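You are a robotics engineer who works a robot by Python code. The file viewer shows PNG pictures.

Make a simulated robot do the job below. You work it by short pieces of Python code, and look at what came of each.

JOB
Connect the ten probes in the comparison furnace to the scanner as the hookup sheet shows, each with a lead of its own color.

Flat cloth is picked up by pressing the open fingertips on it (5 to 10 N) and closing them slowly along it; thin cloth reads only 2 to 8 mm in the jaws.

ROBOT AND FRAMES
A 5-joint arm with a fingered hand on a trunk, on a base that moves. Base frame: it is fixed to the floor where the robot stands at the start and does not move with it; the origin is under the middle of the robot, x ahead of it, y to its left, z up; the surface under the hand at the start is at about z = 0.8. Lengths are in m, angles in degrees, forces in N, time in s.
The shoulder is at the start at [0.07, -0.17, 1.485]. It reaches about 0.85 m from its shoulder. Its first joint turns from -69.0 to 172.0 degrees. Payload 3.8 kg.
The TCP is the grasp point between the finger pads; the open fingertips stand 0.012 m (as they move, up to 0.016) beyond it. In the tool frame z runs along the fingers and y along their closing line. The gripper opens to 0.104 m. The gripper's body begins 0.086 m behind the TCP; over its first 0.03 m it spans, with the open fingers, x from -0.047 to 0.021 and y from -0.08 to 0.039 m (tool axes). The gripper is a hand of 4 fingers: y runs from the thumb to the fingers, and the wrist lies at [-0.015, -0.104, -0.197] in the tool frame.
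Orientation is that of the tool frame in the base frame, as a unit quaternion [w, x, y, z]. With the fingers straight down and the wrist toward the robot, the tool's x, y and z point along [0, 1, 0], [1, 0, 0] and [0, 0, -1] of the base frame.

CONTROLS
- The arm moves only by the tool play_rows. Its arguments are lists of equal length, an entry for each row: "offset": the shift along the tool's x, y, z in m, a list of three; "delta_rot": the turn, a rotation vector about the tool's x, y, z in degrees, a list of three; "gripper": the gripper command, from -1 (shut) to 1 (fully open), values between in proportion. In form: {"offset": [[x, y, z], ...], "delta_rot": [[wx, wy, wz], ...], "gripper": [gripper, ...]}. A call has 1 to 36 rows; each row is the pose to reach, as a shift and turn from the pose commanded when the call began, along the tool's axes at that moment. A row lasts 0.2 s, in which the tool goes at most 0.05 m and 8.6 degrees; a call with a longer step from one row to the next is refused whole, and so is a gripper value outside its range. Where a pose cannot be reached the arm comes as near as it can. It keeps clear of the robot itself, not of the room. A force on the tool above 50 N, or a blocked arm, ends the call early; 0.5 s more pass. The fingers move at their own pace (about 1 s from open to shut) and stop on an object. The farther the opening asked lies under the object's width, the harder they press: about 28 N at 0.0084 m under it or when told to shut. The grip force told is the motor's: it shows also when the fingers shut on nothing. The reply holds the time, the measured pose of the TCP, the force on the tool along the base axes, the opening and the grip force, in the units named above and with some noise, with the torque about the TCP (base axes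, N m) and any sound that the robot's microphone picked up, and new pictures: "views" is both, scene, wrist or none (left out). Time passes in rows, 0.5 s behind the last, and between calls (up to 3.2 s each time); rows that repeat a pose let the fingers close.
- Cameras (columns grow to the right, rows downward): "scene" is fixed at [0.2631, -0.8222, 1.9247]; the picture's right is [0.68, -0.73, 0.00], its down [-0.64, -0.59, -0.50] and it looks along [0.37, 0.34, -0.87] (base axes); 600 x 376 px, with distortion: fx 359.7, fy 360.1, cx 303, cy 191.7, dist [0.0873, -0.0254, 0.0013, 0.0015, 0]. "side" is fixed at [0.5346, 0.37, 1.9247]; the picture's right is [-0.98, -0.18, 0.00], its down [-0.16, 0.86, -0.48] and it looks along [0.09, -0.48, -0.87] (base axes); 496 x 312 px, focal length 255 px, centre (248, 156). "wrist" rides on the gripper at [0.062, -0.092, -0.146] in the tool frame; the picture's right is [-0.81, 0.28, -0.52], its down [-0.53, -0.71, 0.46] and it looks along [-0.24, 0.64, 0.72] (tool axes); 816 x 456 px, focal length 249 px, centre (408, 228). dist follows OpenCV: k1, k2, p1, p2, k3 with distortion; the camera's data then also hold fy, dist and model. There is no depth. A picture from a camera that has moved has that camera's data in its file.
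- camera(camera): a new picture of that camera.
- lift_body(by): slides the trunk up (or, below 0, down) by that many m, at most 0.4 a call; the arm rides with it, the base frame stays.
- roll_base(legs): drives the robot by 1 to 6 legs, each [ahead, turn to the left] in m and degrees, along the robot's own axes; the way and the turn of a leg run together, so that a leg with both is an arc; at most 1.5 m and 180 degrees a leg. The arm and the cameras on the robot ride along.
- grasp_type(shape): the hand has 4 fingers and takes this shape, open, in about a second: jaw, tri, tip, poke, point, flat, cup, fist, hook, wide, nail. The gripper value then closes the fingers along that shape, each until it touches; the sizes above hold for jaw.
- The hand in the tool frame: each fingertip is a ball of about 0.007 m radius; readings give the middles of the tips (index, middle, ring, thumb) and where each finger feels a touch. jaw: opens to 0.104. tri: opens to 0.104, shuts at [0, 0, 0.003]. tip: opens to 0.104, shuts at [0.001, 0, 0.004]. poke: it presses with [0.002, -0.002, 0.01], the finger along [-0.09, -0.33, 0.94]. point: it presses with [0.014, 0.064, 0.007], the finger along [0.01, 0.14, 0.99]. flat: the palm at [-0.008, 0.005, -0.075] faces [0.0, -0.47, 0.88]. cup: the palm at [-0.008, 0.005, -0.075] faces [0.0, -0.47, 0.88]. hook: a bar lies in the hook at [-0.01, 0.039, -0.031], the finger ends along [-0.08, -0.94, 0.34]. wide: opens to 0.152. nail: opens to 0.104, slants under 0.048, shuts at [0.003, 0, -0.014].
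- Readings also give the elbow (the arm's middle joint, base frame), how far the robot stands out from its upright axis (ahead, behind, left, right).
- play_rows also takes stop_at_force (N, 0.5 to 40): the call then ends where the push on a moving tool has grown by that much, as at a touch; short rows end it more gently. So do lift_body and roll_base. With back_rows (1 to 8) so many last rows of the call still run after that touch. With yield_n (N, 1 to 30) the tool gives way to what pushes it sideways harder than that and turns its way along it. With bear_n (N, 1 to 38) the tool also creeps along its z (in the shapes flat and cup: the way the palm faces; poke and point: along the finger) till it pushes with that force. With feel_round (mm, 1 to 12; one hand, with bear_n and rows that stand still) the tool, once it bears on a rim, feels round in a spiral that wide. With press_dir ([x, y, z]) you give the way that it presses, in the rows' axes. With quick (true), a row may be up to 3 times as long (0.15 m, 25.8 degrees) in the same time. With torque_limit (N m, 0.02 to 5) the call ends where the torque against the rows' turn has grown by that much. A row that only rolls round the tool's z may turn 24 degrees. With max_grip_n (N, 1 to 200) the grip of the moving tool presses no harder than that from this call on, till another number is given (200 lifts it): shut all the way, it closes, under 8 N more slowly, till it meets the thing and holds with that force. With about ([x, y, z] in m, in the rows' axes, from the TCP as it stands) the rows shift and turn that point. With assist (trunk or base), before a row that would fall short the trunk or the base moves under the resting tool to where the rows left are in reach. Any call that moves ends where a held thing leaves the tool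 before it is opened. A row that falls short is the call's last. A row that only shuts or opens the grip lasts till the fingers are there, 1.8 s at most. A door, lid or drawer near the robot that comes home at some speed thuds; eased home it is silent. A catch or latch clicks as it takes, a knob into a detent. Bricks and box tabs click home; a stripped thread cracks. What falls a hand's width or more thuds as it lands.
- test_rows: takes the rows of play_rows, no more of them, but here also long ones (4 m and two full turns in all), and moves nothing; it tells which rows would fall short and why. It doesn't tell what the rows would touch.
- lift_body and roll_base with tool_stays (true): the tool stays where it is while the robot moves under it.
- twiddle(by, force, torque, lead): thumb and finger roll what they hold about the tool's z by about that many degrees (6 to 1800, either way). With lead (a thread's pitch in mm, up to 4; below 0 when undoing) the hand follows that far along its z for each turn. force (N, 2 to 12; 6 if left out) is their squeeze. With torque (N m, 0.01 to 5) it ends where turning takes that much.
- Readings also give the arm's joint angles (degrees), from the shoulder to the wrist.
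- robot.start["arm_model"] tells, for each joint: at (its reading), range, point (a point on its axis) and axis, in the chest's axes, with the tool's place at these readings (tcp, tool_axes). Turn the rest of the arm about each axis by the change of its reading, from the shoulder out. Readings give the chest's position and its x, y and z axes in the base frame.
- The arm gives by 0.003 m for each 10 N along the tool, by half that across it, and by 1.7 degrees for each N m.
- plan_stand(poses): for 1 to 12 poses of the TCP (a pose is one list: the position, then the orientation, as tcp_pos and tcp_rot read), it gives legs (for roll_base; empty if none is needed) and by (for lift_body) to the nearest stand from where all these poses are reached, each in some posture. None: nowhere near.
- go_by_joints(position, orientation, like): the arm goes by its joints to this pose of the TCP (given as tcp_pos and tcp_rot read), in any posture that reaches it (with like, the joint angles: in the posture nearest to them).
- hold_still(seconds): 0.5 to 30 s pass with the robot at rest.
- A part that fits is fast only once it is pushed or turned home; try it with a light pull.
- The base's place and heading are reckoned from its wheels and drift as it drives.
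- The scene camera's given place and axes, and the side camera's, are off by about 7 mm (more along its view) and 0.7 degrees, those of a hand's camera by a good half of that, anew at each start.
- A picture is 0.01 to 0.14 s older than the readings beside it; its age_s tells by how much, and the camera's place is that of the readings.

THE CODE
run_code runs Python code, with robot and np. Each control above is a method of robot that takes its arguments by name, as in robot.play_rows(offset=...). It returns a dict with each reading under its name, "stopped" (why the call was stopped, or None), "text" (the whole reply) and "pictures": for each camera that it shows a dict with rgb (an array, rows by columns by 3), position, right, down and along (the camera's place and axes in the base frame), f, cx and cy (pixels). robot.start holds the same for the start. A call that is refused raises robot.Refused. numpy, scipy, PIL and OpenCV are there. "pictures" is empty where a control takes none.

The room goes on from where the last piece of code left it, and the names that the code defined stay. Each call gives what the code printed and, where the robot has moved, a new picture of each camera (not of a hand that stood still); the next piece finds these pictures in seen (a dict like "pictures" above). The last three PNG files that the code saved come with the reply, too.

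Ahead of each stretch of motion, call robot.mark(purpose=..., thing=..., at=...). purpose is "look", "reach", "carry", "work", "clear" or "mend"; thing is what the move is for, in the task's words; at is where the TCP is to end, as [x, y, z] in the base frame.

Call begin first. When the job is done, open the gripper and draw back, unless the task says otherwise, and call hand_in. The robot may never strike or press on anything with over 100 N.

Request:
begin()

```text
The code runs in /workdir/runs/start0.
clock: 0.0
tcp_pos: [0.5046, -0.3287, 1.1462]
tcp_rot: [-0.001, 0.706, 0.708, 0.002]
wrist_force: [-0.1, -0.1, -0.3]
ft_torque: [0.0, 0.02, -0.04]
grip_width: 0.1035
finger_force: 0.1
shape: jaw
fingertips: [[0.006, 0.058, 0.0034], [-0.0108, 0.0591, 0.0039], [-0.0277, 0.0599, -0.0005], [0.0001, -0.0591, 0.0013]]
joint angles: [-51.3, 129.8, 0.0, 119.1, 0.0, -28.8, 129.8]
elbow: [0.2567, -0.4283, 1.5994]
trunk travel left (down, up): [-0.937, 0.003]
robot x, y, heading: [-0.0024, 0.0004, 0.0]
stands out: [0.581, 0.271, 0.309, 0.509]
chest position: [0.0365, 0.0008, 1.4881]
chest axes: [[0.9997, 0.0002, -0.0251], [-0.0001, 1.0, 0.0003], [0.0251, -0.0003, 0.9997]]
at 0 s; pictures: scene, wrist, side
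```

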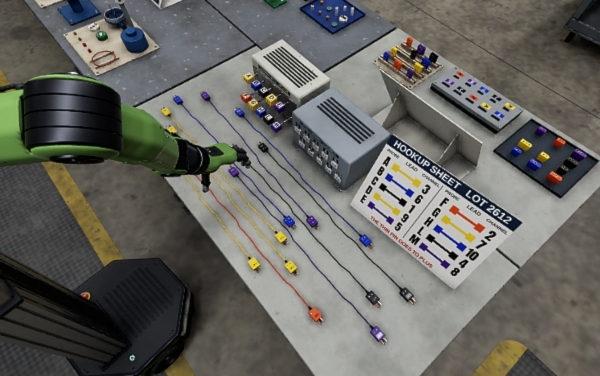

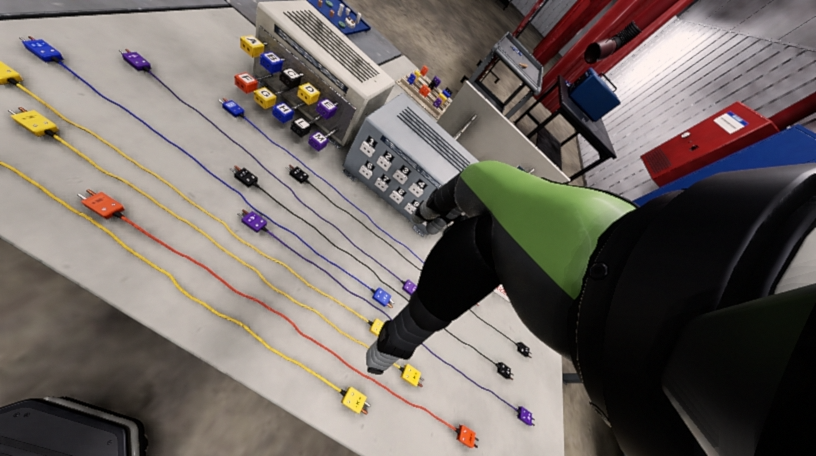

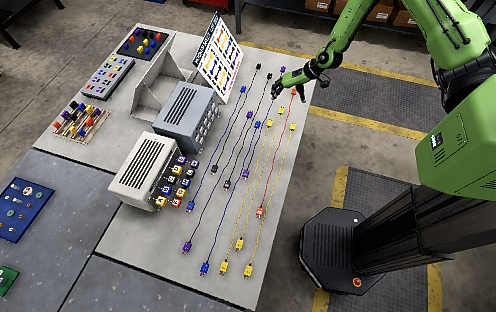

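```python
import numpy as np, cv2, os
from PIL import Image
print(robot.start.keys())
print(robot.start['text'])
print(robot.start['arm_model'])
P0=robot.start['pictures']
for k,v in P0.items():
    print(k,{a:(b if a!='rgb' else b.shape) for a,b in v.items()})
def crop(img,box,s,name):
    x0,y0,x1,y1=box
    im=Image.fromarray(img[y0:y1,x0:x1]).resize((int((x1-x0)*s),int((y1-y0)*s)),Image.LANCZOS)
    im.save(name)
crop(P0['scene']['rgb'],(340,120,530,300),6,'a.png')
crop(P0['wrist']['rgb'],(200,10,470,230),5,'b.png')
crop(P0['scene']['rgb'],(140,30,430,360),4,'c.png')
print(os.listdir('.'))
```

```text
dict_keys(['stopped', 'text', 'clock', 'tcp_pos', 'tcp_rot', 'wrist_force', 'ft_torque', 'grip_width', 'finger_force', 'shape', 'fingertips', 'joint angles', 'elbow', 'trunk travel left (down, up)', 'robot x, y, heading', 'stands out', 'chest position', 'chest axes', 'pictures', 'arm_model'])
clock: 0.0
tcp_pos: [0.5046, -0.3287, 1.1462]
tcp_rot: [-0.001, 0.706, 0.708, 0.002]
wrist_force: [-0.1, -0.1, -0.3]
ft_torque: [0.0, 0.02, -0.04]
grip_width: 0.1035
finger_force: 0.1
shape: jaw
fingertips: [[0.006, 0.058, 0.0034], [-0.0108, 0.0591, 0.0039], [-0.0277, 0.0599, -0.0005], [0.0001, -0.0591, 0.0013]]
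joint angles: [-51.3, 129.8, 0.0, 119.1, 0.0, -28.8, 129.8]
elbow: [0.2567, -0.4283, 1.5994]
trunk travel left (down, up): [-0.937, 0.003]
robot x, y, heading: [-0.0024, 0.0004, 0.0]
stands out: [0.581, 0.271, 0.309, 0.509]
chest position: [0.0365, 0.0008, 1.4881]
chest axes: [[0.9997, 0.0002, -0.0251], [-0.0001, 1.0, 0.0003], [0.0251, -0.0003, 0.9997]]
{'at': [-51.29, 129.79, 0.0, 119.08, 0.0, -28.82, 129.79], 'range': [[-66.0, 170.0], [-23.0, 147.0], [0.0, 0.0], [2.0, 144.0], [0.0, 0.0], [-115.0, 115.0], [-172.0, 172.0]], 'point': [[0.0328, -0.1, -0.0031], [0.0328, -0.1692, -0.0031], [0.0827, -0.2474, 0.0389], [0.218, -0.43, 0.1144], [0.2695, -0.4161, 0.0353], [0.3323, -0.3441, -0.1321], [0.3677, -0.3439, -0.1743]], 'axis': [[0.0, -1.0, 0.0003], [-0.6448, 0.0002, 0.7643], [0.0, 0.0, 0.0], [0.5873, 0.6401, 0.4953], [0.0, 0.0, 0.0], [0.5873, 0.6401, 0.4953], [0.6426, 0.0033, -0.7662]], 'slides': [False, False, False, False, False, False, False], 'tcp': [0.4469, -0.3284, -0.3236], 'tool_axes': [[-0.0023, 1.0, 0.0023], [0.9986, 0.0022, 0.0521], [0.0521, 0.0024, -0.9986]]}
scene {'position': array([ 0.2631, -0.8222,  1.9247]), 'right': array([ 0.6803, -0.733 ,  0.    ]), 'down': array([-0.6351, -0.5894, -0.4993]), 'along': array([ 0.366 ,  0.3397, -0.8664]), 'f': 359.7, 'cx': 303.0, 'cy': 191.7, 'fy': 360.1, 'dist': array([ 0.0873, -0.0254,  0.0013,  0.0015,  0.    ]), 'model': 'radial', 'age_s': 0.06, 'rgb': (376, 600, 3)}
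wrist {'position': array([ 0.4129, -0.2673,  1.2917]), 'right': array([ 0.2752, -0.8119,  0.5149]), 'down': array([-0.7112, -0.5323, -0.4591]), 'along': array([ 0.6469, -0.2399, -0.7239]), 'f': 249.3, 'cx': 408.0, 'cy': 228.0, 'age_s': 0.036, 'rgb': (456, 816, 3)}
side {'position': array([0.5346, 0.37  , 1.9247]), 'right': array([-0.9831, -0.1832,  0.    ]), 'down': array([-0.1602,  0.8597, -0.485 ]), 'along': array([ 0.0888, -0.4768, -0.8745]), 'f': 255.0, 'cx': 248.0, 'cy': 156.0, 'age_s': 0.07, 'rgb': (312, 496, 3)}
['now.json', '.link', '.new', 'a.png', '.mark', 'c.png', '.shown', 'printed.txt', 'pics', 'b.png']
at 0 s; pictures: a.png, b.png, c.png
```

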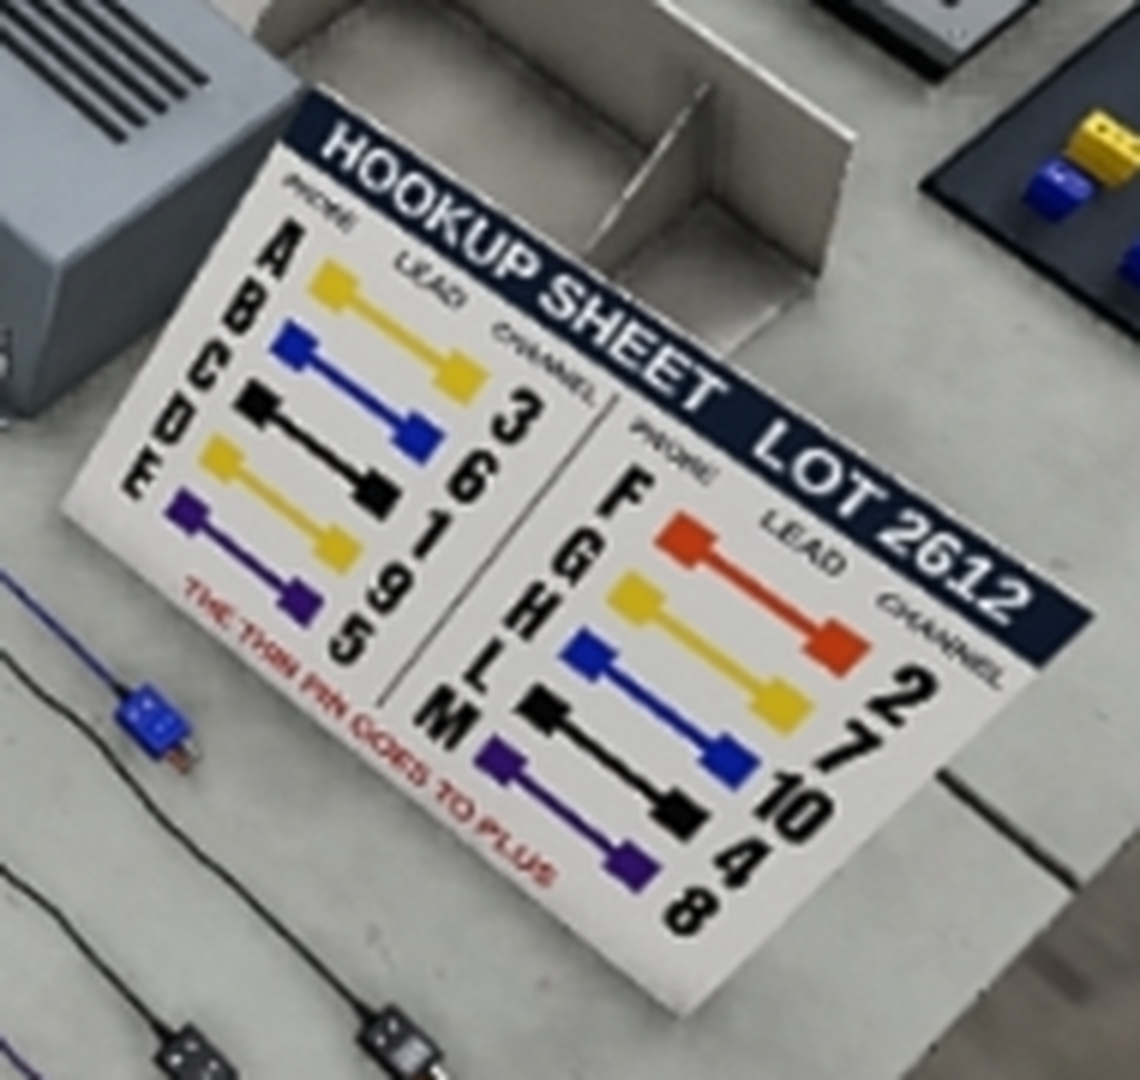

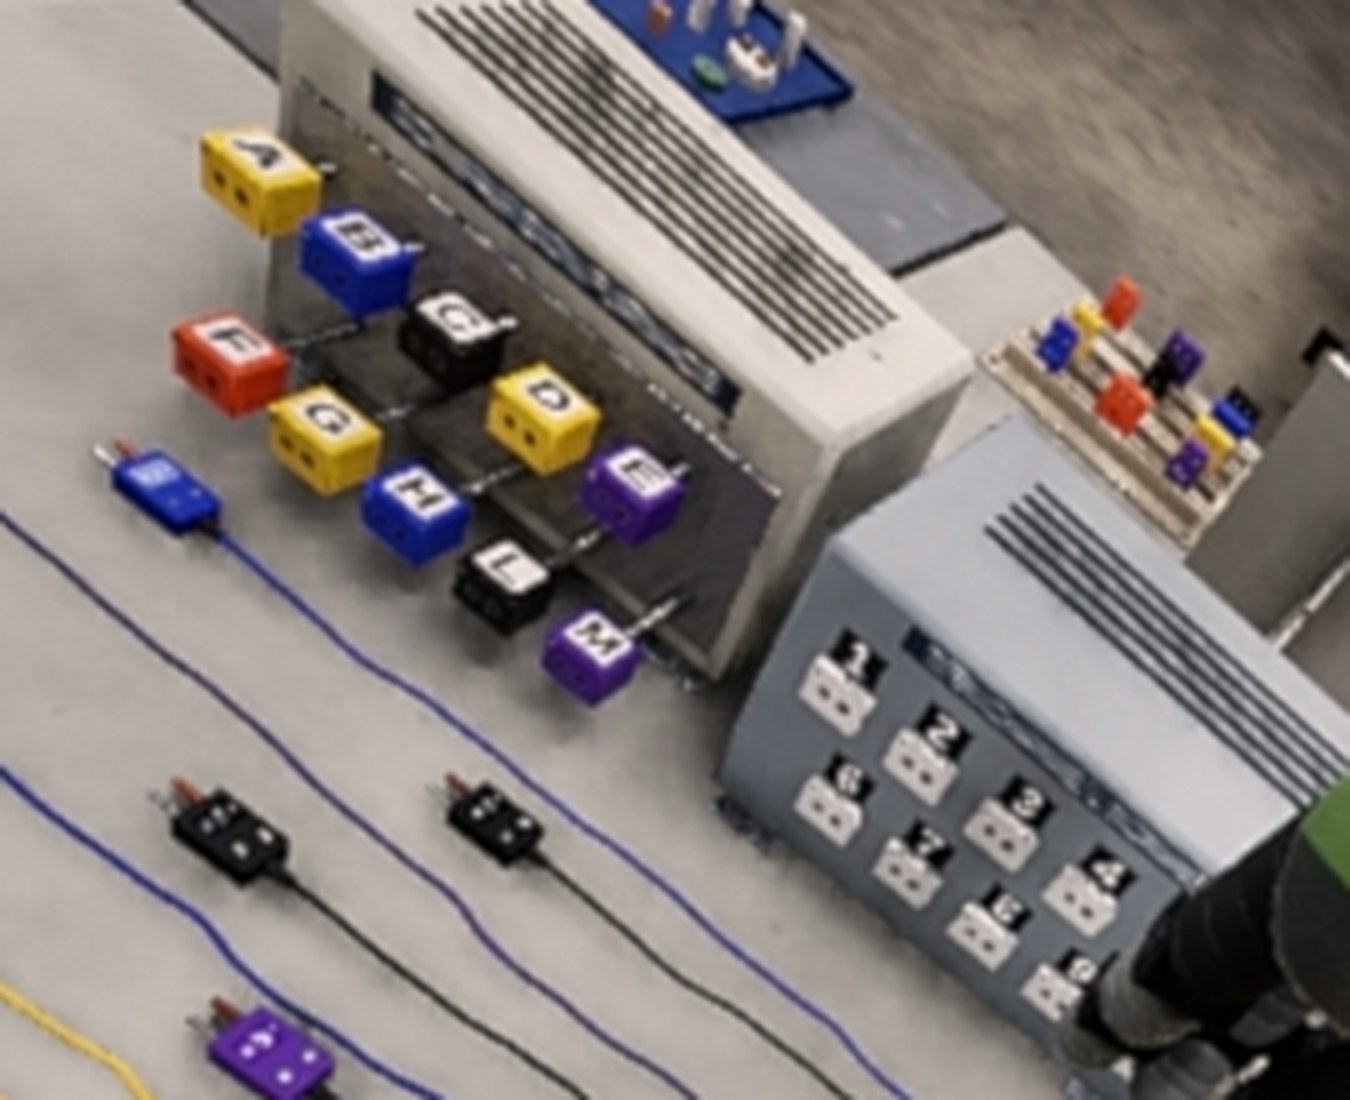

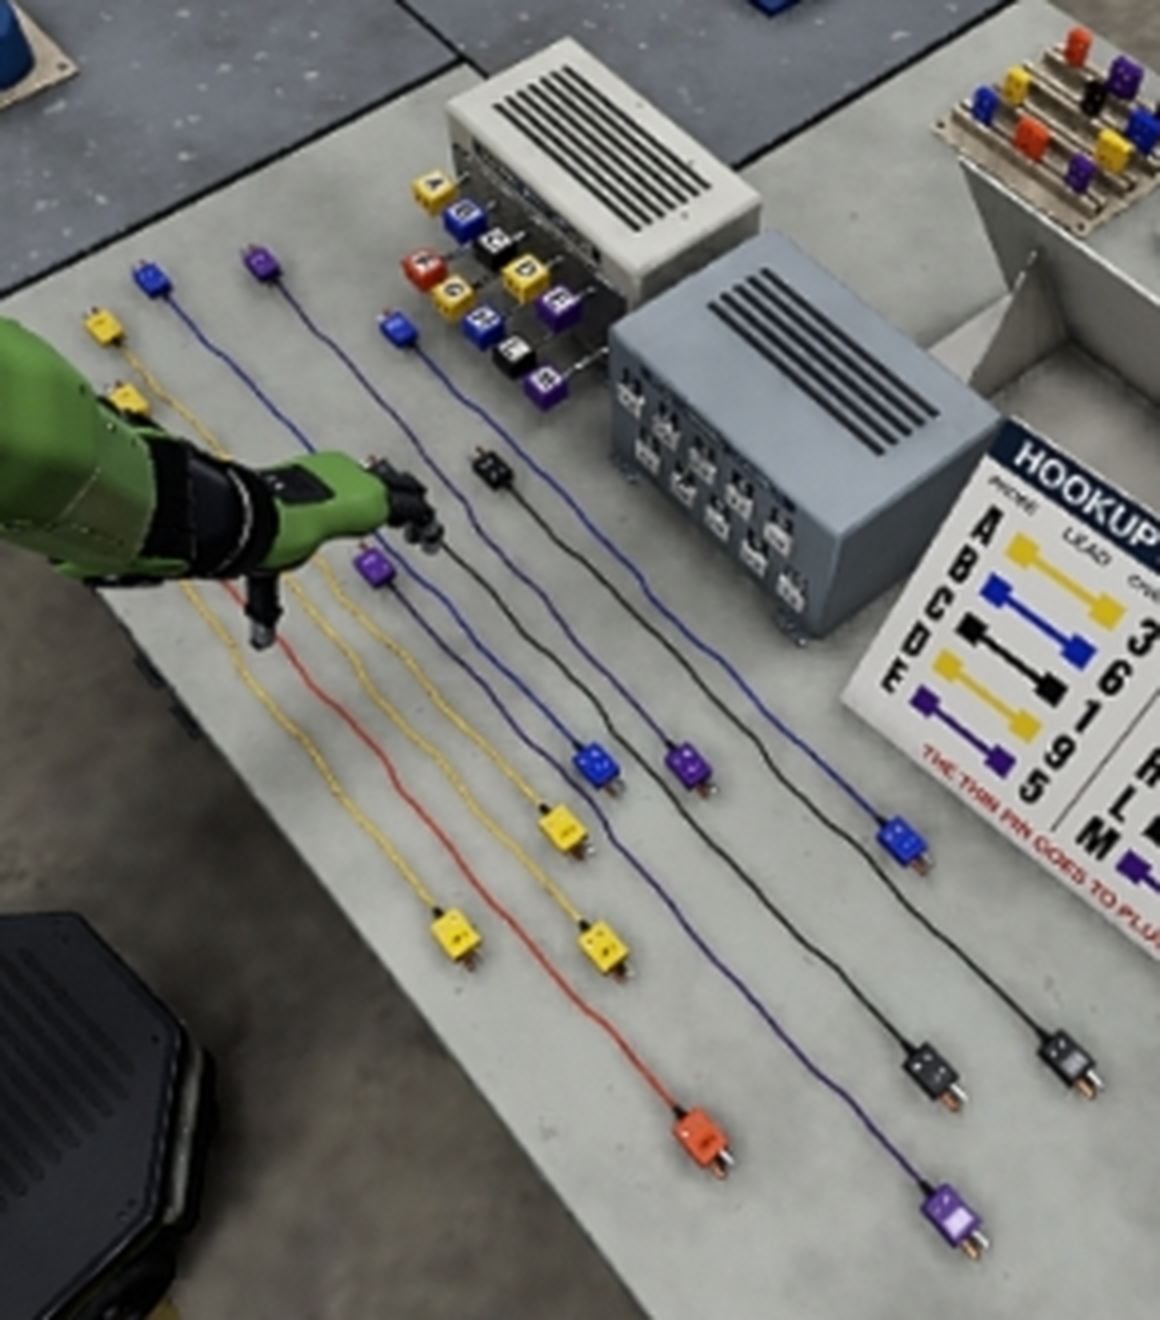

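```python
import time
def avg(cam,n=8):
    ims=[]
    for i in range(n):
        r=robot.camera(camera=cam)
        p=r['pictures'][cam]
        ims.append(p['rgb'].astype(np.float32))
    q=dict(p); q['rgb']=np.clip(np.mean(ims,0)+.5,0,255).astype(np.uint8); q['f32']=np.mean(ims,0)
    q['std']=np.std(ims,0).mean(); q['r']={k:v for k,v in r.items() if k!='pictures'}
    return q
t=time.time()
S0=avg('scene');W0=avg('wrist');D0=avg('side')
print(time.time()-t,S0['std'],W0['std'],D0['std'],W0['r'])
crop(W0['rgb'],(0,0,408,456),3,'a.png')
crop(W0['rgb'],(300,250,560,456),5,'b.png')
crop(D0['rgb'],(100,0,340,312),4.5,'c.png')
```

```text
12.02340817451477 0.68943745 3.2628825 0.7038883 {'stopped': None, 'text': 'taken', 'taken': ''}
at 0 s; pictures: a.png, b.png, c.png
```

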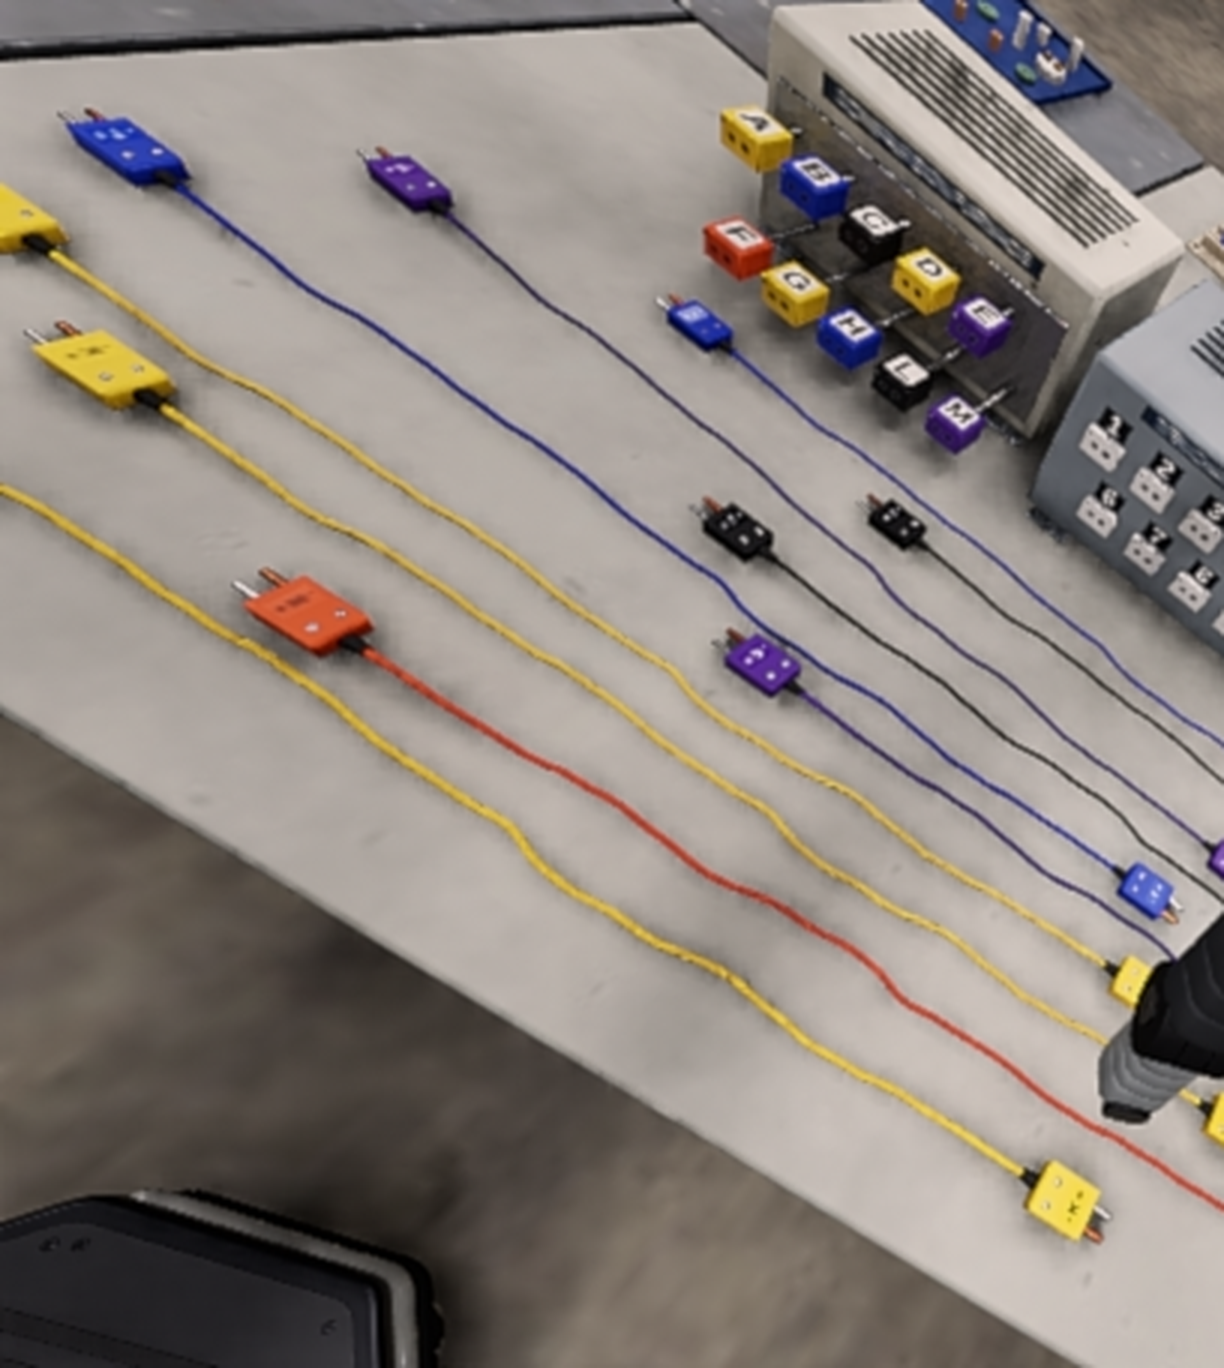

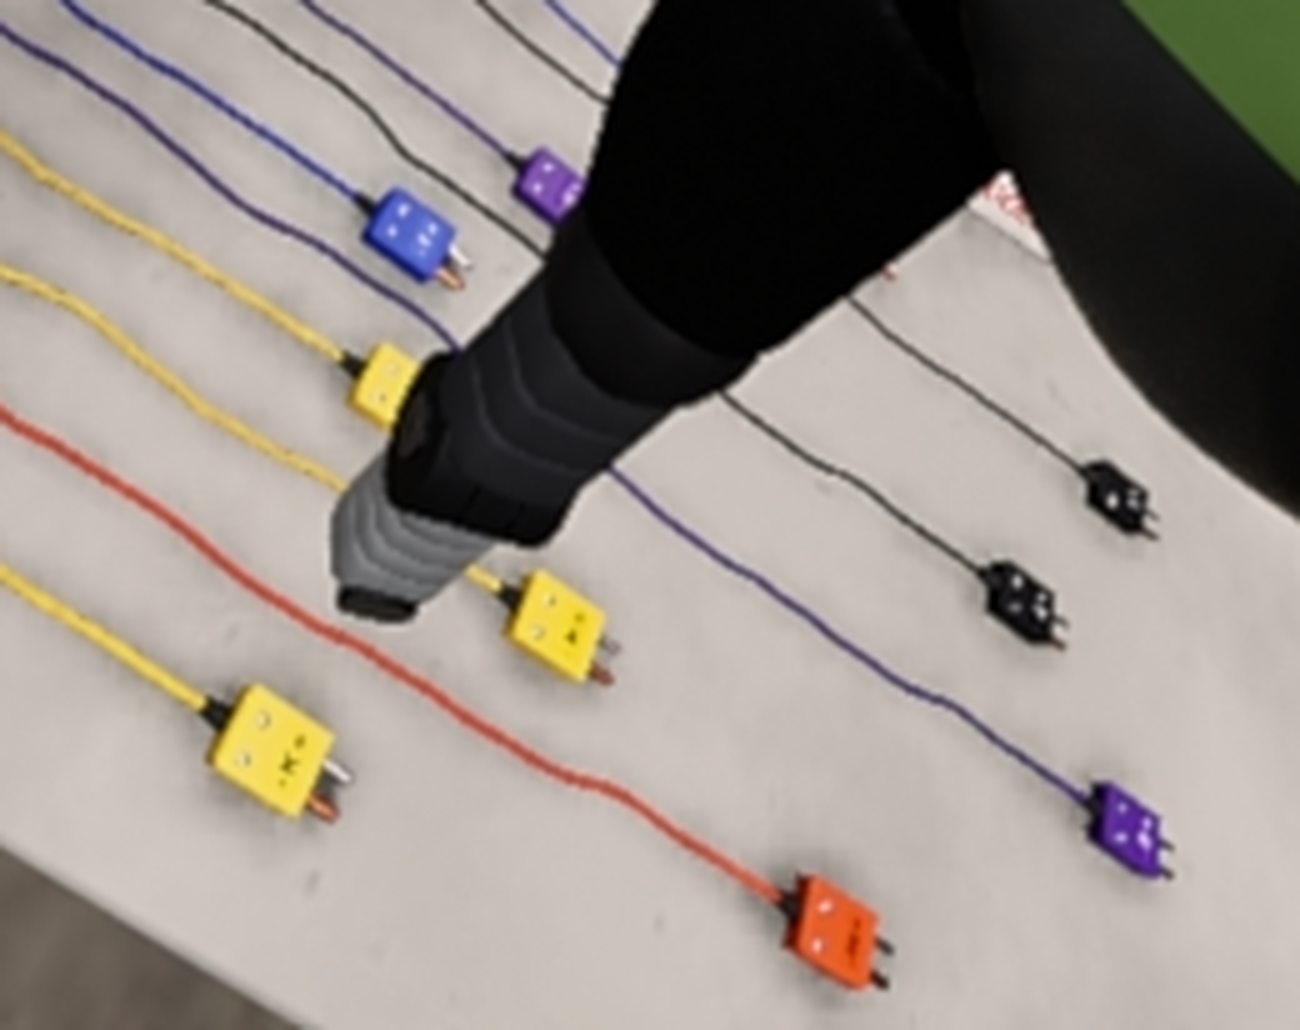

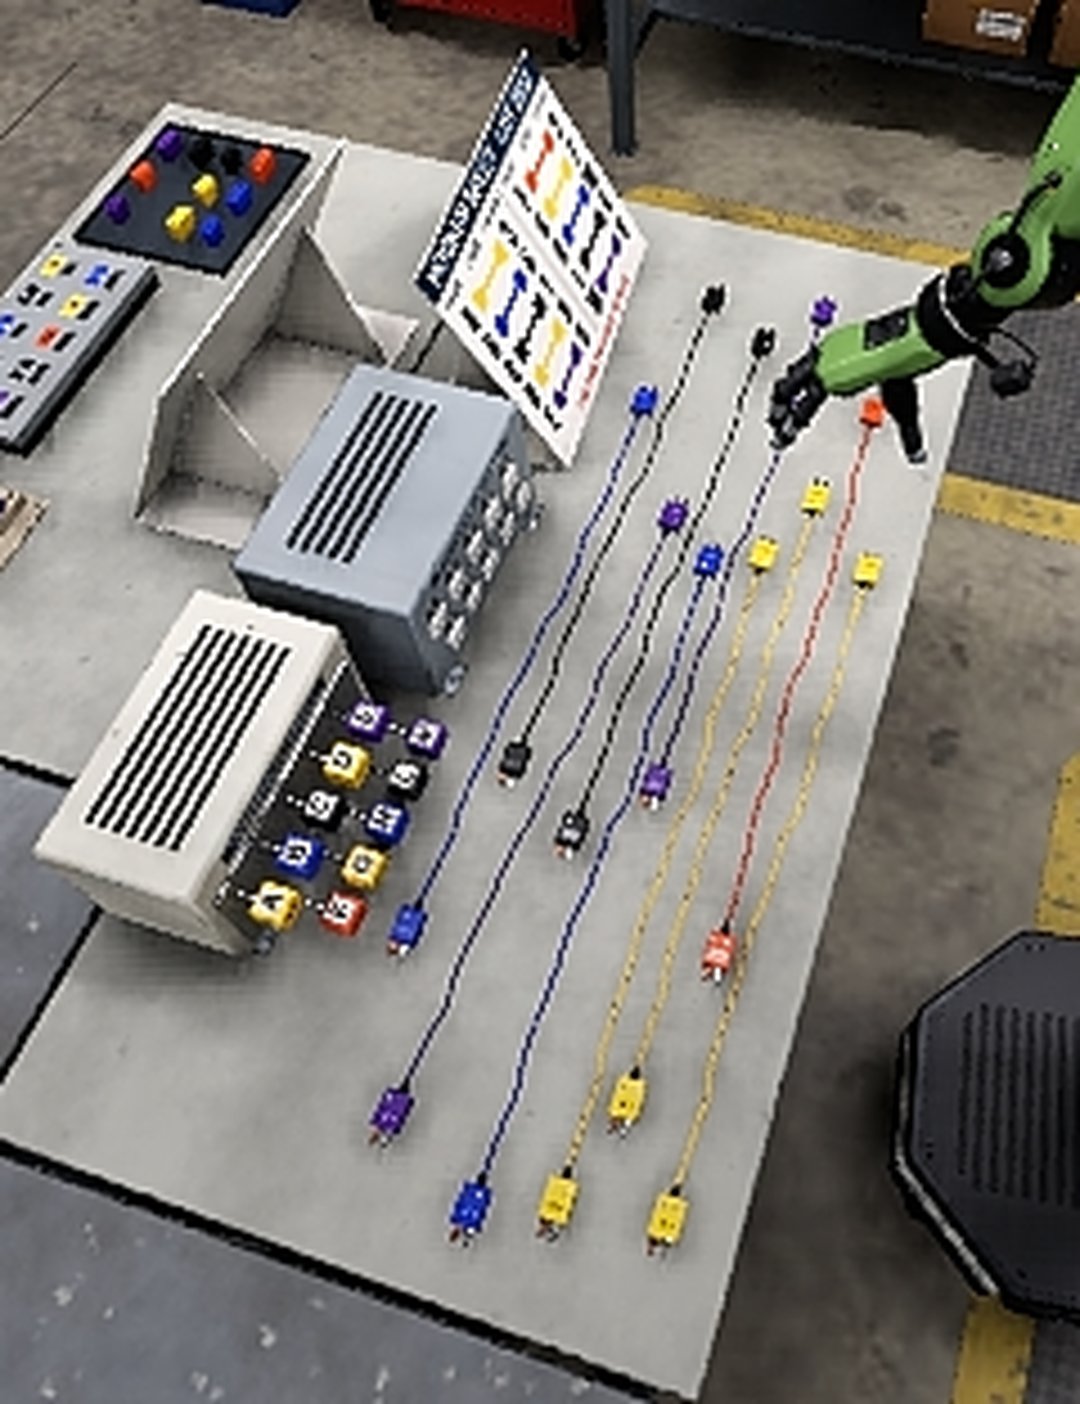

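```python
from scipy.spatial.transform import Rotation as Rot
from scipy.optimize import least_squares
np.set_printoptions(precision=4,suppress=True,linewidth=160)
def camR(c):
    R=np.array([c['right'],c['down'],c['along']],float)
    U,s,Vt=np.linalg.svd(R); return U@Vt
def proj(c,X):
    X=np.asarray(X,float); Y=(X-c['position'])@camR(c).T
    x=Y[...,0]/Y[...,2]; y=Y[...,1]/Y[...,2]
    if 'dist' in c:
        k1,k2,p1,p2,k3=c['dist']; r2=x*x+y*y; g=1+k1*r2+k2*r2*r2+k3*r2**3
        x,y=x*g+2*p1*x*y+p2*(r2+2*x*x), y*g+p1*(r2+2*y*y)+2*p2*x*y
    return np.stack([c['f']*x+c['cx'],c.get('fy',c['f'])*y+c['cy']],-1)
def ray(c,uv):
    u,v=uv
    if 'dist' in c:
        K=np.array([[c['f'],0,c['cx']],[0,c.get('fy',c['f']),c['cy']],[0,0,1]])
        x,y=cv2.undistortPoints(np.array([[[u,v]]],float),K,np.array(c['dist']))[0,0]
    else: x,y=(u-c['cx'])/c['f'],(v-c['cy'])/c['f']
    d=np.array([x,y,1])@camR(c); return d/np.linalg.norm(d)
def onz(c,uv,z):
    d=ray(c,uv); return c['position']+d*(z-c['position'][2])/d[2]
def tri(obs):
    A=np.zeros((3,3));b=np.zeros(3)
    for c,uv in obs:
        d=ray(c,uv);M=np.eye(3)-np.outer(d,d);A+=M;b+=M@c['position']
    X=np.linalg.solve(A,b)
    return X,[np.round(proj(c,X)-uv,1) for c,uv in obs]
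# continuous pixel coords (pixel centre at +0.5)
sc=lambda x,y:(140+x/4,30+y/4)
sd=lambda x,y:(100+x/4.5,y/4.5)
wa=lambda x,y:(x/3,y/3)
wb=lambda x,y:(300+x/5,250+y/5)
wc=lambda x,y:(200+x/5,10+y/5)
obs={
'b1L':[sc(398,329),sd(408,925),wa(699,324)],'b1R':[sc(902,842),sd(644,400),None],
'k1L':[sc(492,469),sd(514,759),wa(897,523)],'k1R':[sc(1066,1057),sd(714,298),wb(1117,496)],
'p1L':[sc(261,264),sd(392,1108),wa(410,182)],'p1R':[sc(688,766),sd(673,516),None],
'k2L':[None,sd(572,830),wa(738,530)],'k2R':[sc(931,1071),sd(763,342),wb(1022,602)],
'b2L':[sc(152,279),sd(470,1205),wa(128,150)],'b2R':[sc(597,766),sd(709,560),wb(410,235)],
'p2L':[sc(374,566),sd(656,781),wa(762,664)],'p2R':[sc(951,1213),sd(823,312),wb(1127,829)],
'y1L':[sc(103,327),sd(558,1197),None],'y1R':[sc(563,829),sd(763,553),None],
'y2L':[None,sd(627,1097),wa(103,369)],'y2R':[sc(603,948),sd(816,496),wb(556,627)],
'oL':[None,sd(718,950),wa(308,614)],'oR':[sc(701,1137),sd(873,412),wb(833,932)],
'y3L':[None,sd(666,1216),None],'y3R':[sc(455,933),sd(867,569),wb(271,749)],
'A':[sc(434,183),sd(272,899),wc(262,155)],'B':[sc(465,212),sd(298,852),wc(360,236)],'C':[sc(495,240),sd(321,805),wc(455,318)],'D':[sc(527,270),sd(344,759),wc(549,394)],'E':[sc(560,301),sd(367,715),wc(638,471)],
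'F':[sc(423,263),sd(343,909),wc(232,341)],'G':[sc(453,291),sd(365,863),wc(328,416)],'H':[sc(484,319),sd(386,818),wc(419,491)],'L':[sc(515,349),sd(406,774),wc(508,566)],'M':[sc(546,379),sd(426,731),wc(596,638)],
'1':[sc(629,401),None,wc(835,698)],'2':[sc(664,431),None,wc(919,768)],'3':[sc(702,468),None,wc(1000,833)],'4':[sc(739,502),None,wc(1079,900)],
'6':[sc(648,457),None,wc(827,810)],'7':[sc(682,486),None,wc(906,873)],'8':[sc(717,523),None,wc(982,937)],
}
cams=[S0,D0,W0]
for k,o in obs.items():
    oo=[(c,np.array(u)) for c,u in zip(cams,o) if u is not None]
    if len(oo)>1: print(k,*tri(oo))
    else: print(k,onz(oo[0][0],oo[0][1],0.81))
```

```text
b1L [0.8475 0.0604 0.8099] [array([ 2.6, -2.4]), array([1.7, 0.2]), array([-3.4,  1.4])]
b1R [ 0.7473 -0.6648  0.8142] [array([ 2.4, -2. ]), array([1.5, 0.9])]
k1L [ 0.788  -0.1373  0.8121] [array([ 2.4, -2.7]), array([1.6, 0.3]), array([-2.2,  2. ])]
k1R [ 0.6939 -0.8588  0.8171] [array([ 2.3, -2.9]), array([0.5, 1.2]), array([1.6, 3.2])]
p1L [0.8125 0.2315 0.8067] [array([ 3. , -2.3]), array([1.7, 0.1]), array([-5.9,  0.9])]
p1R [ 0.6777 -0.4891  0.8121] [array([ 2.1, -1.7]), array([1.5, 0.8])]
k2L [ 0.7172 -0.0692  0.8121] [array([-0.2, -0.2]), array([-0.7,  0.3])]
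k2R [ 0.6165 -0.7917  0.8153] [array([ 2.4, -2.9]), array([0.5, 1.1]), array([1.5, 3.7])]
b2L [0.7217 0.2986 0.803 ] [array([ 3., -2.]), array([1.3, 0.1]), array([-8.3,  1.1])]
b2R [ 0.6273 -0.4297  0.8152] [array([ 2.1, -3. ]), array([0.8, 0.8]), array([-0. ,  3.9])]
p2L [ 0.635  -0.1392  0.8132] [array([ 2.4, -2.5]), array([1.1, 0.2]), array([-3. ,  3.2])]
p2R [ 0.5453 -0.8622  0.8154] [array([ 2.4, -2.6]), array([0.3, 1.1]), array([1.9, 4.1])]
y1L [0.6414 0.2803 0.8035] [array([ 2.1, -1.2]), array([2.1, 1. ])]
y1R [ 0.5627 -0.4527  0.8153] [array([ 2.1, -1.5]), array([1.4, 0.7])]
y2L [0.6094 0.1815 0.8057] [array([-0.6, -0.3]), array([-2.8,  0.6])]
y2R [ 0.5158 -0.5446  0.8162] [array([ 2.3, -3. ]), array([0.5, 1.1]), array([1.3, 5.5])]
oL [0.5483 0.0285 0.8103] [array([-0.6, -0.3]), array([-2.5,  1. ])]
oR [ 0.4617 -0.6972  0.8132] [array([ 2.5, -2.7]), array([0.2, 1. ]), array([1.5, 6. ])]
y3L [0.552  0.2764 0.81  ]
y3R [ 0.4445 -0.4499  0.815 ] [array([ 2.5, -2.7]), array([0.3, 0.9]), array([-0.1,  7. ])]
A [0.9444 0.0899 0.9169] [array([ 2.6, -2.5]), array([2.3, 0.4]), array([-2.9,  0.5])]
B [0.9379 0.0409 0.9166] [array([ 2.3, -2.7]), array([2. , 0.2]), array([-2.7,  1.3])]
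C [ 0.9314 -0.008   0.9172] [array([ 2.4, -2.6]), array([2. , 0.4]), array([-2.4,  1. ])]
D [ 0.9245 -0.0579  0.9188] [array([ 2.2, -2.9]), array([2. , 0.4]), array([-2. ,  1.5])]
E [ 0.9172 -0.1077  0.9194] [array([ 2., -3.]), array([1.9, 0.6]), array([-1.2,  1.9])]
F [0.8996 0.0695 0.858 ] [array([ 2.6, -2.7]), array([1.9, 0.1]), array([-3.5,  1.3])]
G [0.8935 0.0204 0.8589] [array([ 2.4, -2.8]), array([1.7, 0.1]), array([-3.2,  1.8])]
H [ 0.8874 -0.0287  0.8596] [array([ 2.1, -2.7]), array([1.6, 0.2]), array([-2.4,  1.8])]
L [ 0.8809 -0.0782  0.8601] [array([ 2.1, -2.7]), array([1.7, 0.4]), array([-1.7,  1.8])]
M [ 0.8735 -0.1279  0.8623] [array([ 2. , -2.7]), array([1.8, 0.6]), array([-1.1,  1.7])]
1 [ 0.8613 -0.2378  0.9245] [array([-0.2, -1.8]), array([0.3, 3. ])]
2 [ 0.8583 -0.2836  0.923 ] [array([-0.1, -1.6]), array([0.1, 2.5])]
3 [ 0.856  -0.3311  0.9186] [array([-0. , -2.3]), array([-0. ,  3.5])]
4 [ 0.8518 -0.3783  0.9168] [array([ 0.1, -2.3]), array([-0.2,  3.3])]
6 [ 0.8625 -0.2604  0.8641] [array([-0.1, -2. ]), array([0.1, 3.1])]
7 [ 0.8587 -0.3068  0.8641] [array([ 0. , -1.7]), array([-0. ,  2.5])]
8 [ 0.8529 -0.3553  0.8612] [array([ 0.1, -2. ]), array([-0.2,  3. ])]
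at 0 s; pictures: none, as the robot has not moved
```

```python
def adj(c,p):
    q=dict(c); R=camR(c)@Rot.from_rotvec(p[3:6]).as_matrix().T
    q['position']=c['position']+p[:3]; q['right'],q['down'],q['along']=R; return q
keys=[k for k,o in obs.items() if sum(u is not None for u in o)>1]
X0=np.array([tri([(c,np.array(u)) for c,u in zip(cams,obs[k]) if u is not None])[0] for k in keys])
def res(p):
    cc=[adj(c,p[6*i:6*i+6]) for i,c in enumerate(cams)]
    X=p[19:].reshape(-1,3); r=[]
    for k,x in zip(keys,X):
        for c,u in zip(cc,obs[k]):
            if u is not None: r+=list((proj(c,x)-u)/0.4)
        if len(k)>1: r.append((x[2]-p[18])/0.0005)
    for i,s in enumerate([1,1,.55]):
        r+=list(p[6*i:6*i+3]/(0.006*s))+list(p[6*i+3:6*i+6]/(np.radians(.5)*s))
    return np.array(r)
sol=least_squares(res,np.r_[np.zeros(18),0.81,X0.ravel()])
print(sol.cost,sol.x[:18].reshape(3,6),sol.x[18])
cc=[adj(c,sol.x[6*i:6*i+6]) for i,c in enumerate(cams)]
PT=dict(zip(keys,sol.x[19:].reshape(-1,3)))
PT['y3L']=onz(cc[1],obs['y3L'][1],sol.x[18])
for k in PT: print(k,PT[k],[np.round(proj(c,PT[k])-u,1) for c,u in zip(cc,obs[k]) if u is not None])
AM=robot.start['arm_model']
JI=[0,1,3,5,6]
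Jat=np.array(AM['at'])[JI]; Jp=np.array(AM['point'])[JI]; Ja=np.array(AM['axis'])[JI]; Ja/=np.linalg.norm(Ja,axis=1)[:,None]; Jr=np.array(AM['range'])[JI]
T0R=np.array(AM['tool_axes']).T; T0p=np.array(AM['tcp'])
print('roll axis in tool',T0R.T@Ja[4], 'wrist',T0R.T@(Jp[3]-T0p))
```

```text
18.388385240895015 [[-0.0024 -0.0012  0.0021  0.0008 -0.0161 -0.0052]
 [ 0.0013  0.0009 -0.0049  0.0068 -0.0043  0.0004]
 [ 0.0003  0.0001  0.0009  0.0064  0.0037  0.0027]] 0.8025598383180904
b1L [0.862  0.0697 0.8026] [array([0.1, 0.1]), array([-0. ,  0.1]), array([-0.,  0.])]
b1R [ 0.7628 -0.6629  0.8025] [array([ 0. , -0.1]), array([ 0.2, -0. ])]
k1L [ 0.8023 -0.1306  0.8025] [array([ 0.2, -0. ]), array([ 0.1, -0.1]), array([-0.1, -0. ])]
k1R [ 0.7063 -0.862   0.8025] [array([-0.1,  0. ]), array([-0.2,  0. ]), array([0.1, 0. ])]
p1L [0.8253 0.2413 0.8026] [array([0.3, 0. ]), array([0.1, 0.1]), array([-0.1,  0. ])]
p1R [ 0.6927 -0.4847  0.8025] [array([-0. , -0.1]), array([ 0.1, -0.1])]
k2L [ 0.7232 -0.0612  0.8026] [array([-0.1, -0.1]), array([-0.,  0.])]
k2R [ 0.627  -0.7931  0.8025] [array([-0. , -0.1]), array([ 0. , -0.1]), array([0., 0.])]
b2L [0.7321 0.3067 0.8024] [array([-0.1,  0.1]), array([ 0.2, -0.3]), array([ 0. , -0.3])]
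b2R [ 0.6391 -0.4269  0.8025] [array([-0. , -0.1]), array([-0. ,  0.1]), array([0.1, 0.1])]
p2L [ 0.647  -0.132   0.8026] [array([0.1, 0.1]), array([-0.,  0.]), array([-0.1, -0. ])]
p2R [ 0.5545 -0.864   0.8026] [array([-0.1,  0.2]), array([ 0.1, -0.2]), array([-0.1, -0.2])]
y1L [0.6565 0.2876 0.8026] [array([0.1, 0.2]), array([-0. ,  0.1])]
y1R [ 0.5771 -0.4472  0.8026] [array([0.1, 0.1]), array([-0. ,  0.3])]
y2L [0.6121 0.1907 0.8025] [array([ 0.1, -0.1]), array([ 0. , -0.1])]
y2R [ 0.5255 -0.5427  0.8026] [array([ 0.1, -0. ]), array([-0.1,  0.4]), array([0.1, 0.1])]
oL [0.5516 0.0377 0.8026] [array([0., 0.]), array([ 0., -0.])]
oR [ 0.4703 -0.6961  0.8025] [array([-0. , -0.1]), array([ 0. , -0.2]), array([-0.,  0.])]
y3R [ 0.4532 -0.4469  0.8027] [array([0.1, 0.2]), array([-0.1,  0.2]), array([-0.1, -0. ])]
A [0.9588 0.0985 0.9125] [array([0.2, 0.2]), array([0.2, 0.2]), array([ 0.1, -0.1])]
B [0.9524 0.0491 0.9125] [array([-0.1, -0.1]), array([-0.1, -0.2]), array([-0.1,  0.1])]
C [ 0.9463 -0.0003  0.9119] [array([0.1, 0.1]), array([ 0., -0.]), array([-0., -0.])]
D [ 0.9394 -0.0505  0.9132] [array([-0.1, -0.3]), array([ 0., -0.]), array([-0. ,  0.1])]
E [ 0.9323 -0.1003  0.9131] [array([-0.3, -0.4]), array([-0.1,  0.2]), array([0.2, 0.2])]
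F [0.9141 0.078  0.8531] [array([ 0.2, -0.2]), array([-0. , -0.2]), array([-0.2,  0.1])]
G [0.9083 0.0285 0.8537] [array([ 0. , -0.3]), array([-0.2, -0.3]), array([-0.2,  0.2])]
H [ 0.9023 -0.0206  0.8534] [array([-0.2, -0.2]), array([-0.2, -0.2]), array([-0. ,  0.2])]
L [ 0.8959 -0.0702  0.8526] [array([-0.3, -0.2]), array([-0.1,  0.1]), array([0.2, 0.1])]
M [ 0.8887 -0.1203  0.8536] [array([-0.3, -0.1]), array([-0. ,  0.3]), array([0.3, 0.1])]
1 [ 0.8936 -0.2278  0.9031] [array([-0., -0.]), array([0., 0.])]
2 [ 0.8876 -0.2769  0.9037] [array([0. , 0.5]), array([ 0. , -0.3])]
3 [ 0.8837 -0.3263  0.9016] [array([-0. , -0.3]), array([-0. ,  0.2])]
4 [ 0.8772 -0.3757  0.9016] [array([ 0. , -0.1]), array([-0. ,  0.1])]
6 [ 0.8947 -0.2513  0.8401] [array([0., 0.]), array([ 0., -0.])]
7 [ 0.8876 -0.3009  0.8427] [array([-0. ,  0.6]), array([ 0. , -0.4])]
8 [ 0.8797 -0.3515  0.8423] [array([-0. ,  0.2]), array([ 0. , -0.2])]
y3L [0.5582 0.2846 0.8026] [array([0., 0.])]
roll axis in tool [0.0001 0.6018 0.7986] wrist [-0.015  -0.1045 -0.1972]
at 0 s; pictures: none, as the robot has not moved
```

```python
st=robot.start
def q2R(q): return Rot.from_quat([q[1],q[2],q[3],q[0]]).as_matrix()
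def R2q(R):
    q=Rot.from_matrix(R).as_quat(); return [q[3],q[0],q[1],q[2]]
C=np.array(st['chest axes']).T; cp=np.array(st['chest position'])
print(cp+C@T0p, st['tcp_pos']); print(C@T0R); print(q2R(st['tcp_rot'])); print(cp+C@Jp[2],st['elbow'])
ang=np.radians(-7.5); U=np.array([np.cos(ang),np.sin(ang),0]); V=np.array([-np.sin(ang),np.cos(ang),0]); EZ=np.array([0,0,1.])
TB=np.array([U,V,EZ])
for k in PT: print(k,TB@PT[k])
for uv in [(0,234),(200,350),(380,454)]: print('edge',TB@onz(cc[2],uv,0.795))
for uv in [sd(697,1398),sd(978,275)]: print('edge',TB@onz(cc[1],uv,0.795))
for nm,a,b in [('scn top fl',sc(611,330),sd(419,618)),('scn top fr',sc(833,530),sd(515,403)),('scn top bl',sc(768,229),sd(236,571)),('furn top fl',sc(446,104),sd(203,893)),('furn top fr',sc(634,276),sd(338,629)),('sheet tl',(340+310/6,120+85/6),sd(437,305)),('sheet tr',(340+1098/6,120+615/6),sd(524,50)),('sheet bl',(340+62/6,120+510/6),sd(568,466)),('sheet br',(340+682/6,120+1015/6),sd(648,245))]:
    X,e=tri([(cc[0],np.array(a)),(cc[1],np.array(b))]); print(nm,TB@X,e)
crop(D0['rgb'],(270,0,496,312),4,'a.png')
crop(S0['rgb'],(0,50,330,376),4,'b.png')
print(robot.test_rows(offset=[[0,0,0]],delta_rot=[[0,0,0]],gripper=[1])['text'])
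```

```text
[ 0.4752 -0.3274  1.1533] [0.5046, -0.3287, 1.1462]
[[-0.0023  0.9996  0.027 ]
 [ 1.      0.0024  0.0027]
 [ 0.0027  0.027  -0.9996]]
[[-0.0028  1.      0.0014]
 [ 1.      0.0028  0.0042]
 [ 0.0042  0.0014 -1.    ]]
[ 0.2573 -0.4292  1.5969] [0.2567, -0.4283, 1.5994]
b1L [0.8455 0.1816 0.8026]
b1R [ 0.8428 -0.5577  0.8025]
k1L [ 0.8124 -0.0247  0.8025]
k1R [ 0.8128 -0.7625  0.8025]
p1L [0.7868 0.3469 0.8026]
p1R [ 0.75   -0.3901  0.8025]
k2L [0.725  0.0337 0.8026]
k2R [ 0.7252 -0.7045  0.8025]
b2L [0.6858 0.3996 0.8024]
b2R [ 0.6894 -0.3398  0.8025]
p2L [ 0.6587 -0.0465  0.8026]
p2R [ 0.6626 -0.7842  0.8026]
y1L [0.6133 0.3708 0.8026]
y1R [ 0.6305 -0.3681  0.8026]
y2L [0.582  0.2689 0.8025]
y2R [ 0.5919 -0.4694  0.8026]
oL [0.542  0.1094 0.8026]
oR [ 0.5571 -0.6288  0.8025]
y3R [ 0.5077 -0.3839  0.8027]
A [0.9377 0.2228 0.9125]
B [0.9378 0.173  0.9125]
C [0.9382 0.1232 0.9119]
D [0.938  0.0726 0.9132]
E [0.9374 0.0222 0.9131]
F [0.8961 0.1967 0.8531]
G [0.8968 0.1468 0.8537]
H [0.8973 0.0974 0.8534]
L [0.8974 0.0474 0.8526]
M [ 0.8968 -0.0033  0.8536]
1 [ 0.9157 -0.1092  0.9031]
2 [ 0.9161 -0.1587  0.9037]
3 [ 0.9187 -0.2082  0.9016]
4 [ 0.9187 -0.258   0.9016]
6 [ 0.9198 -0.1323  0.8401]
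7 [ 0.9193 -0.1825  0.8427]
8 [ 0.918  -0.2337  0.8423]
y3L [0.5162 0.3551 0.8026]
edge [0.4532 0.1372 0.795 ]
edge [ 0.4586 -0.1413  0.795 ]
edge [ 0.4653 -0.4686  0.795 ]
edge [0.4484 0.4793 0.795 ]
edge [ 0.4754 -0.9273  0.795 ]
scn top fl [ 0.9184 -0.0756  0.9614] [array([-1. ,  0.9]), array([-0.9, -0.6])]
scn top fr [ 0.9238 -0.3618  0.9678] [array([ 0.2, -0.2]), array([0.1, 0.1])]
scn top bl [ 1.1161 -0.0701  0.96  ] [array([-0.1,  0.2]), array([-0.2, -0.1])]
furn top fl [0.9755 0.2476 0.9696] [array([-0.5,  0.5]), array([-0.6, -0.3])]
furn top fr [ 0.9827 -0.0369  0.9618] [array([ 0.3, -0.3]), array([0.3, 0.2])]
sheet tl [ 1.0351 -0.4077  1.0491] [array([-3.6,  3.5]), array([-2.5, -2.1])]
sheet tr [ 1.0869 -0.831   1.059 ] [array([ 0.2, -0.1]), array([0.1, 0.1])]
sheet bl [ 0.9001 -0.4266  0.7983] [array([ 0.2, -0.1]), array([0.1, 0.1])]
sheet br [ 0.9363 -0.8427  0.7982] [array([-0.6,  0.5]), array([-0.3, -0.2])]
every row is in reach
fingertips at the last pose, as now bent (base frame): [[0.556, -0.324, 1.153], [0.557, -0.341, 1.152], [0.557, -0.358, 1.156], [0.439, -0.331, 1.154]]
at 0 s; pictures: scene, wrist, side, a.png, b.png
```

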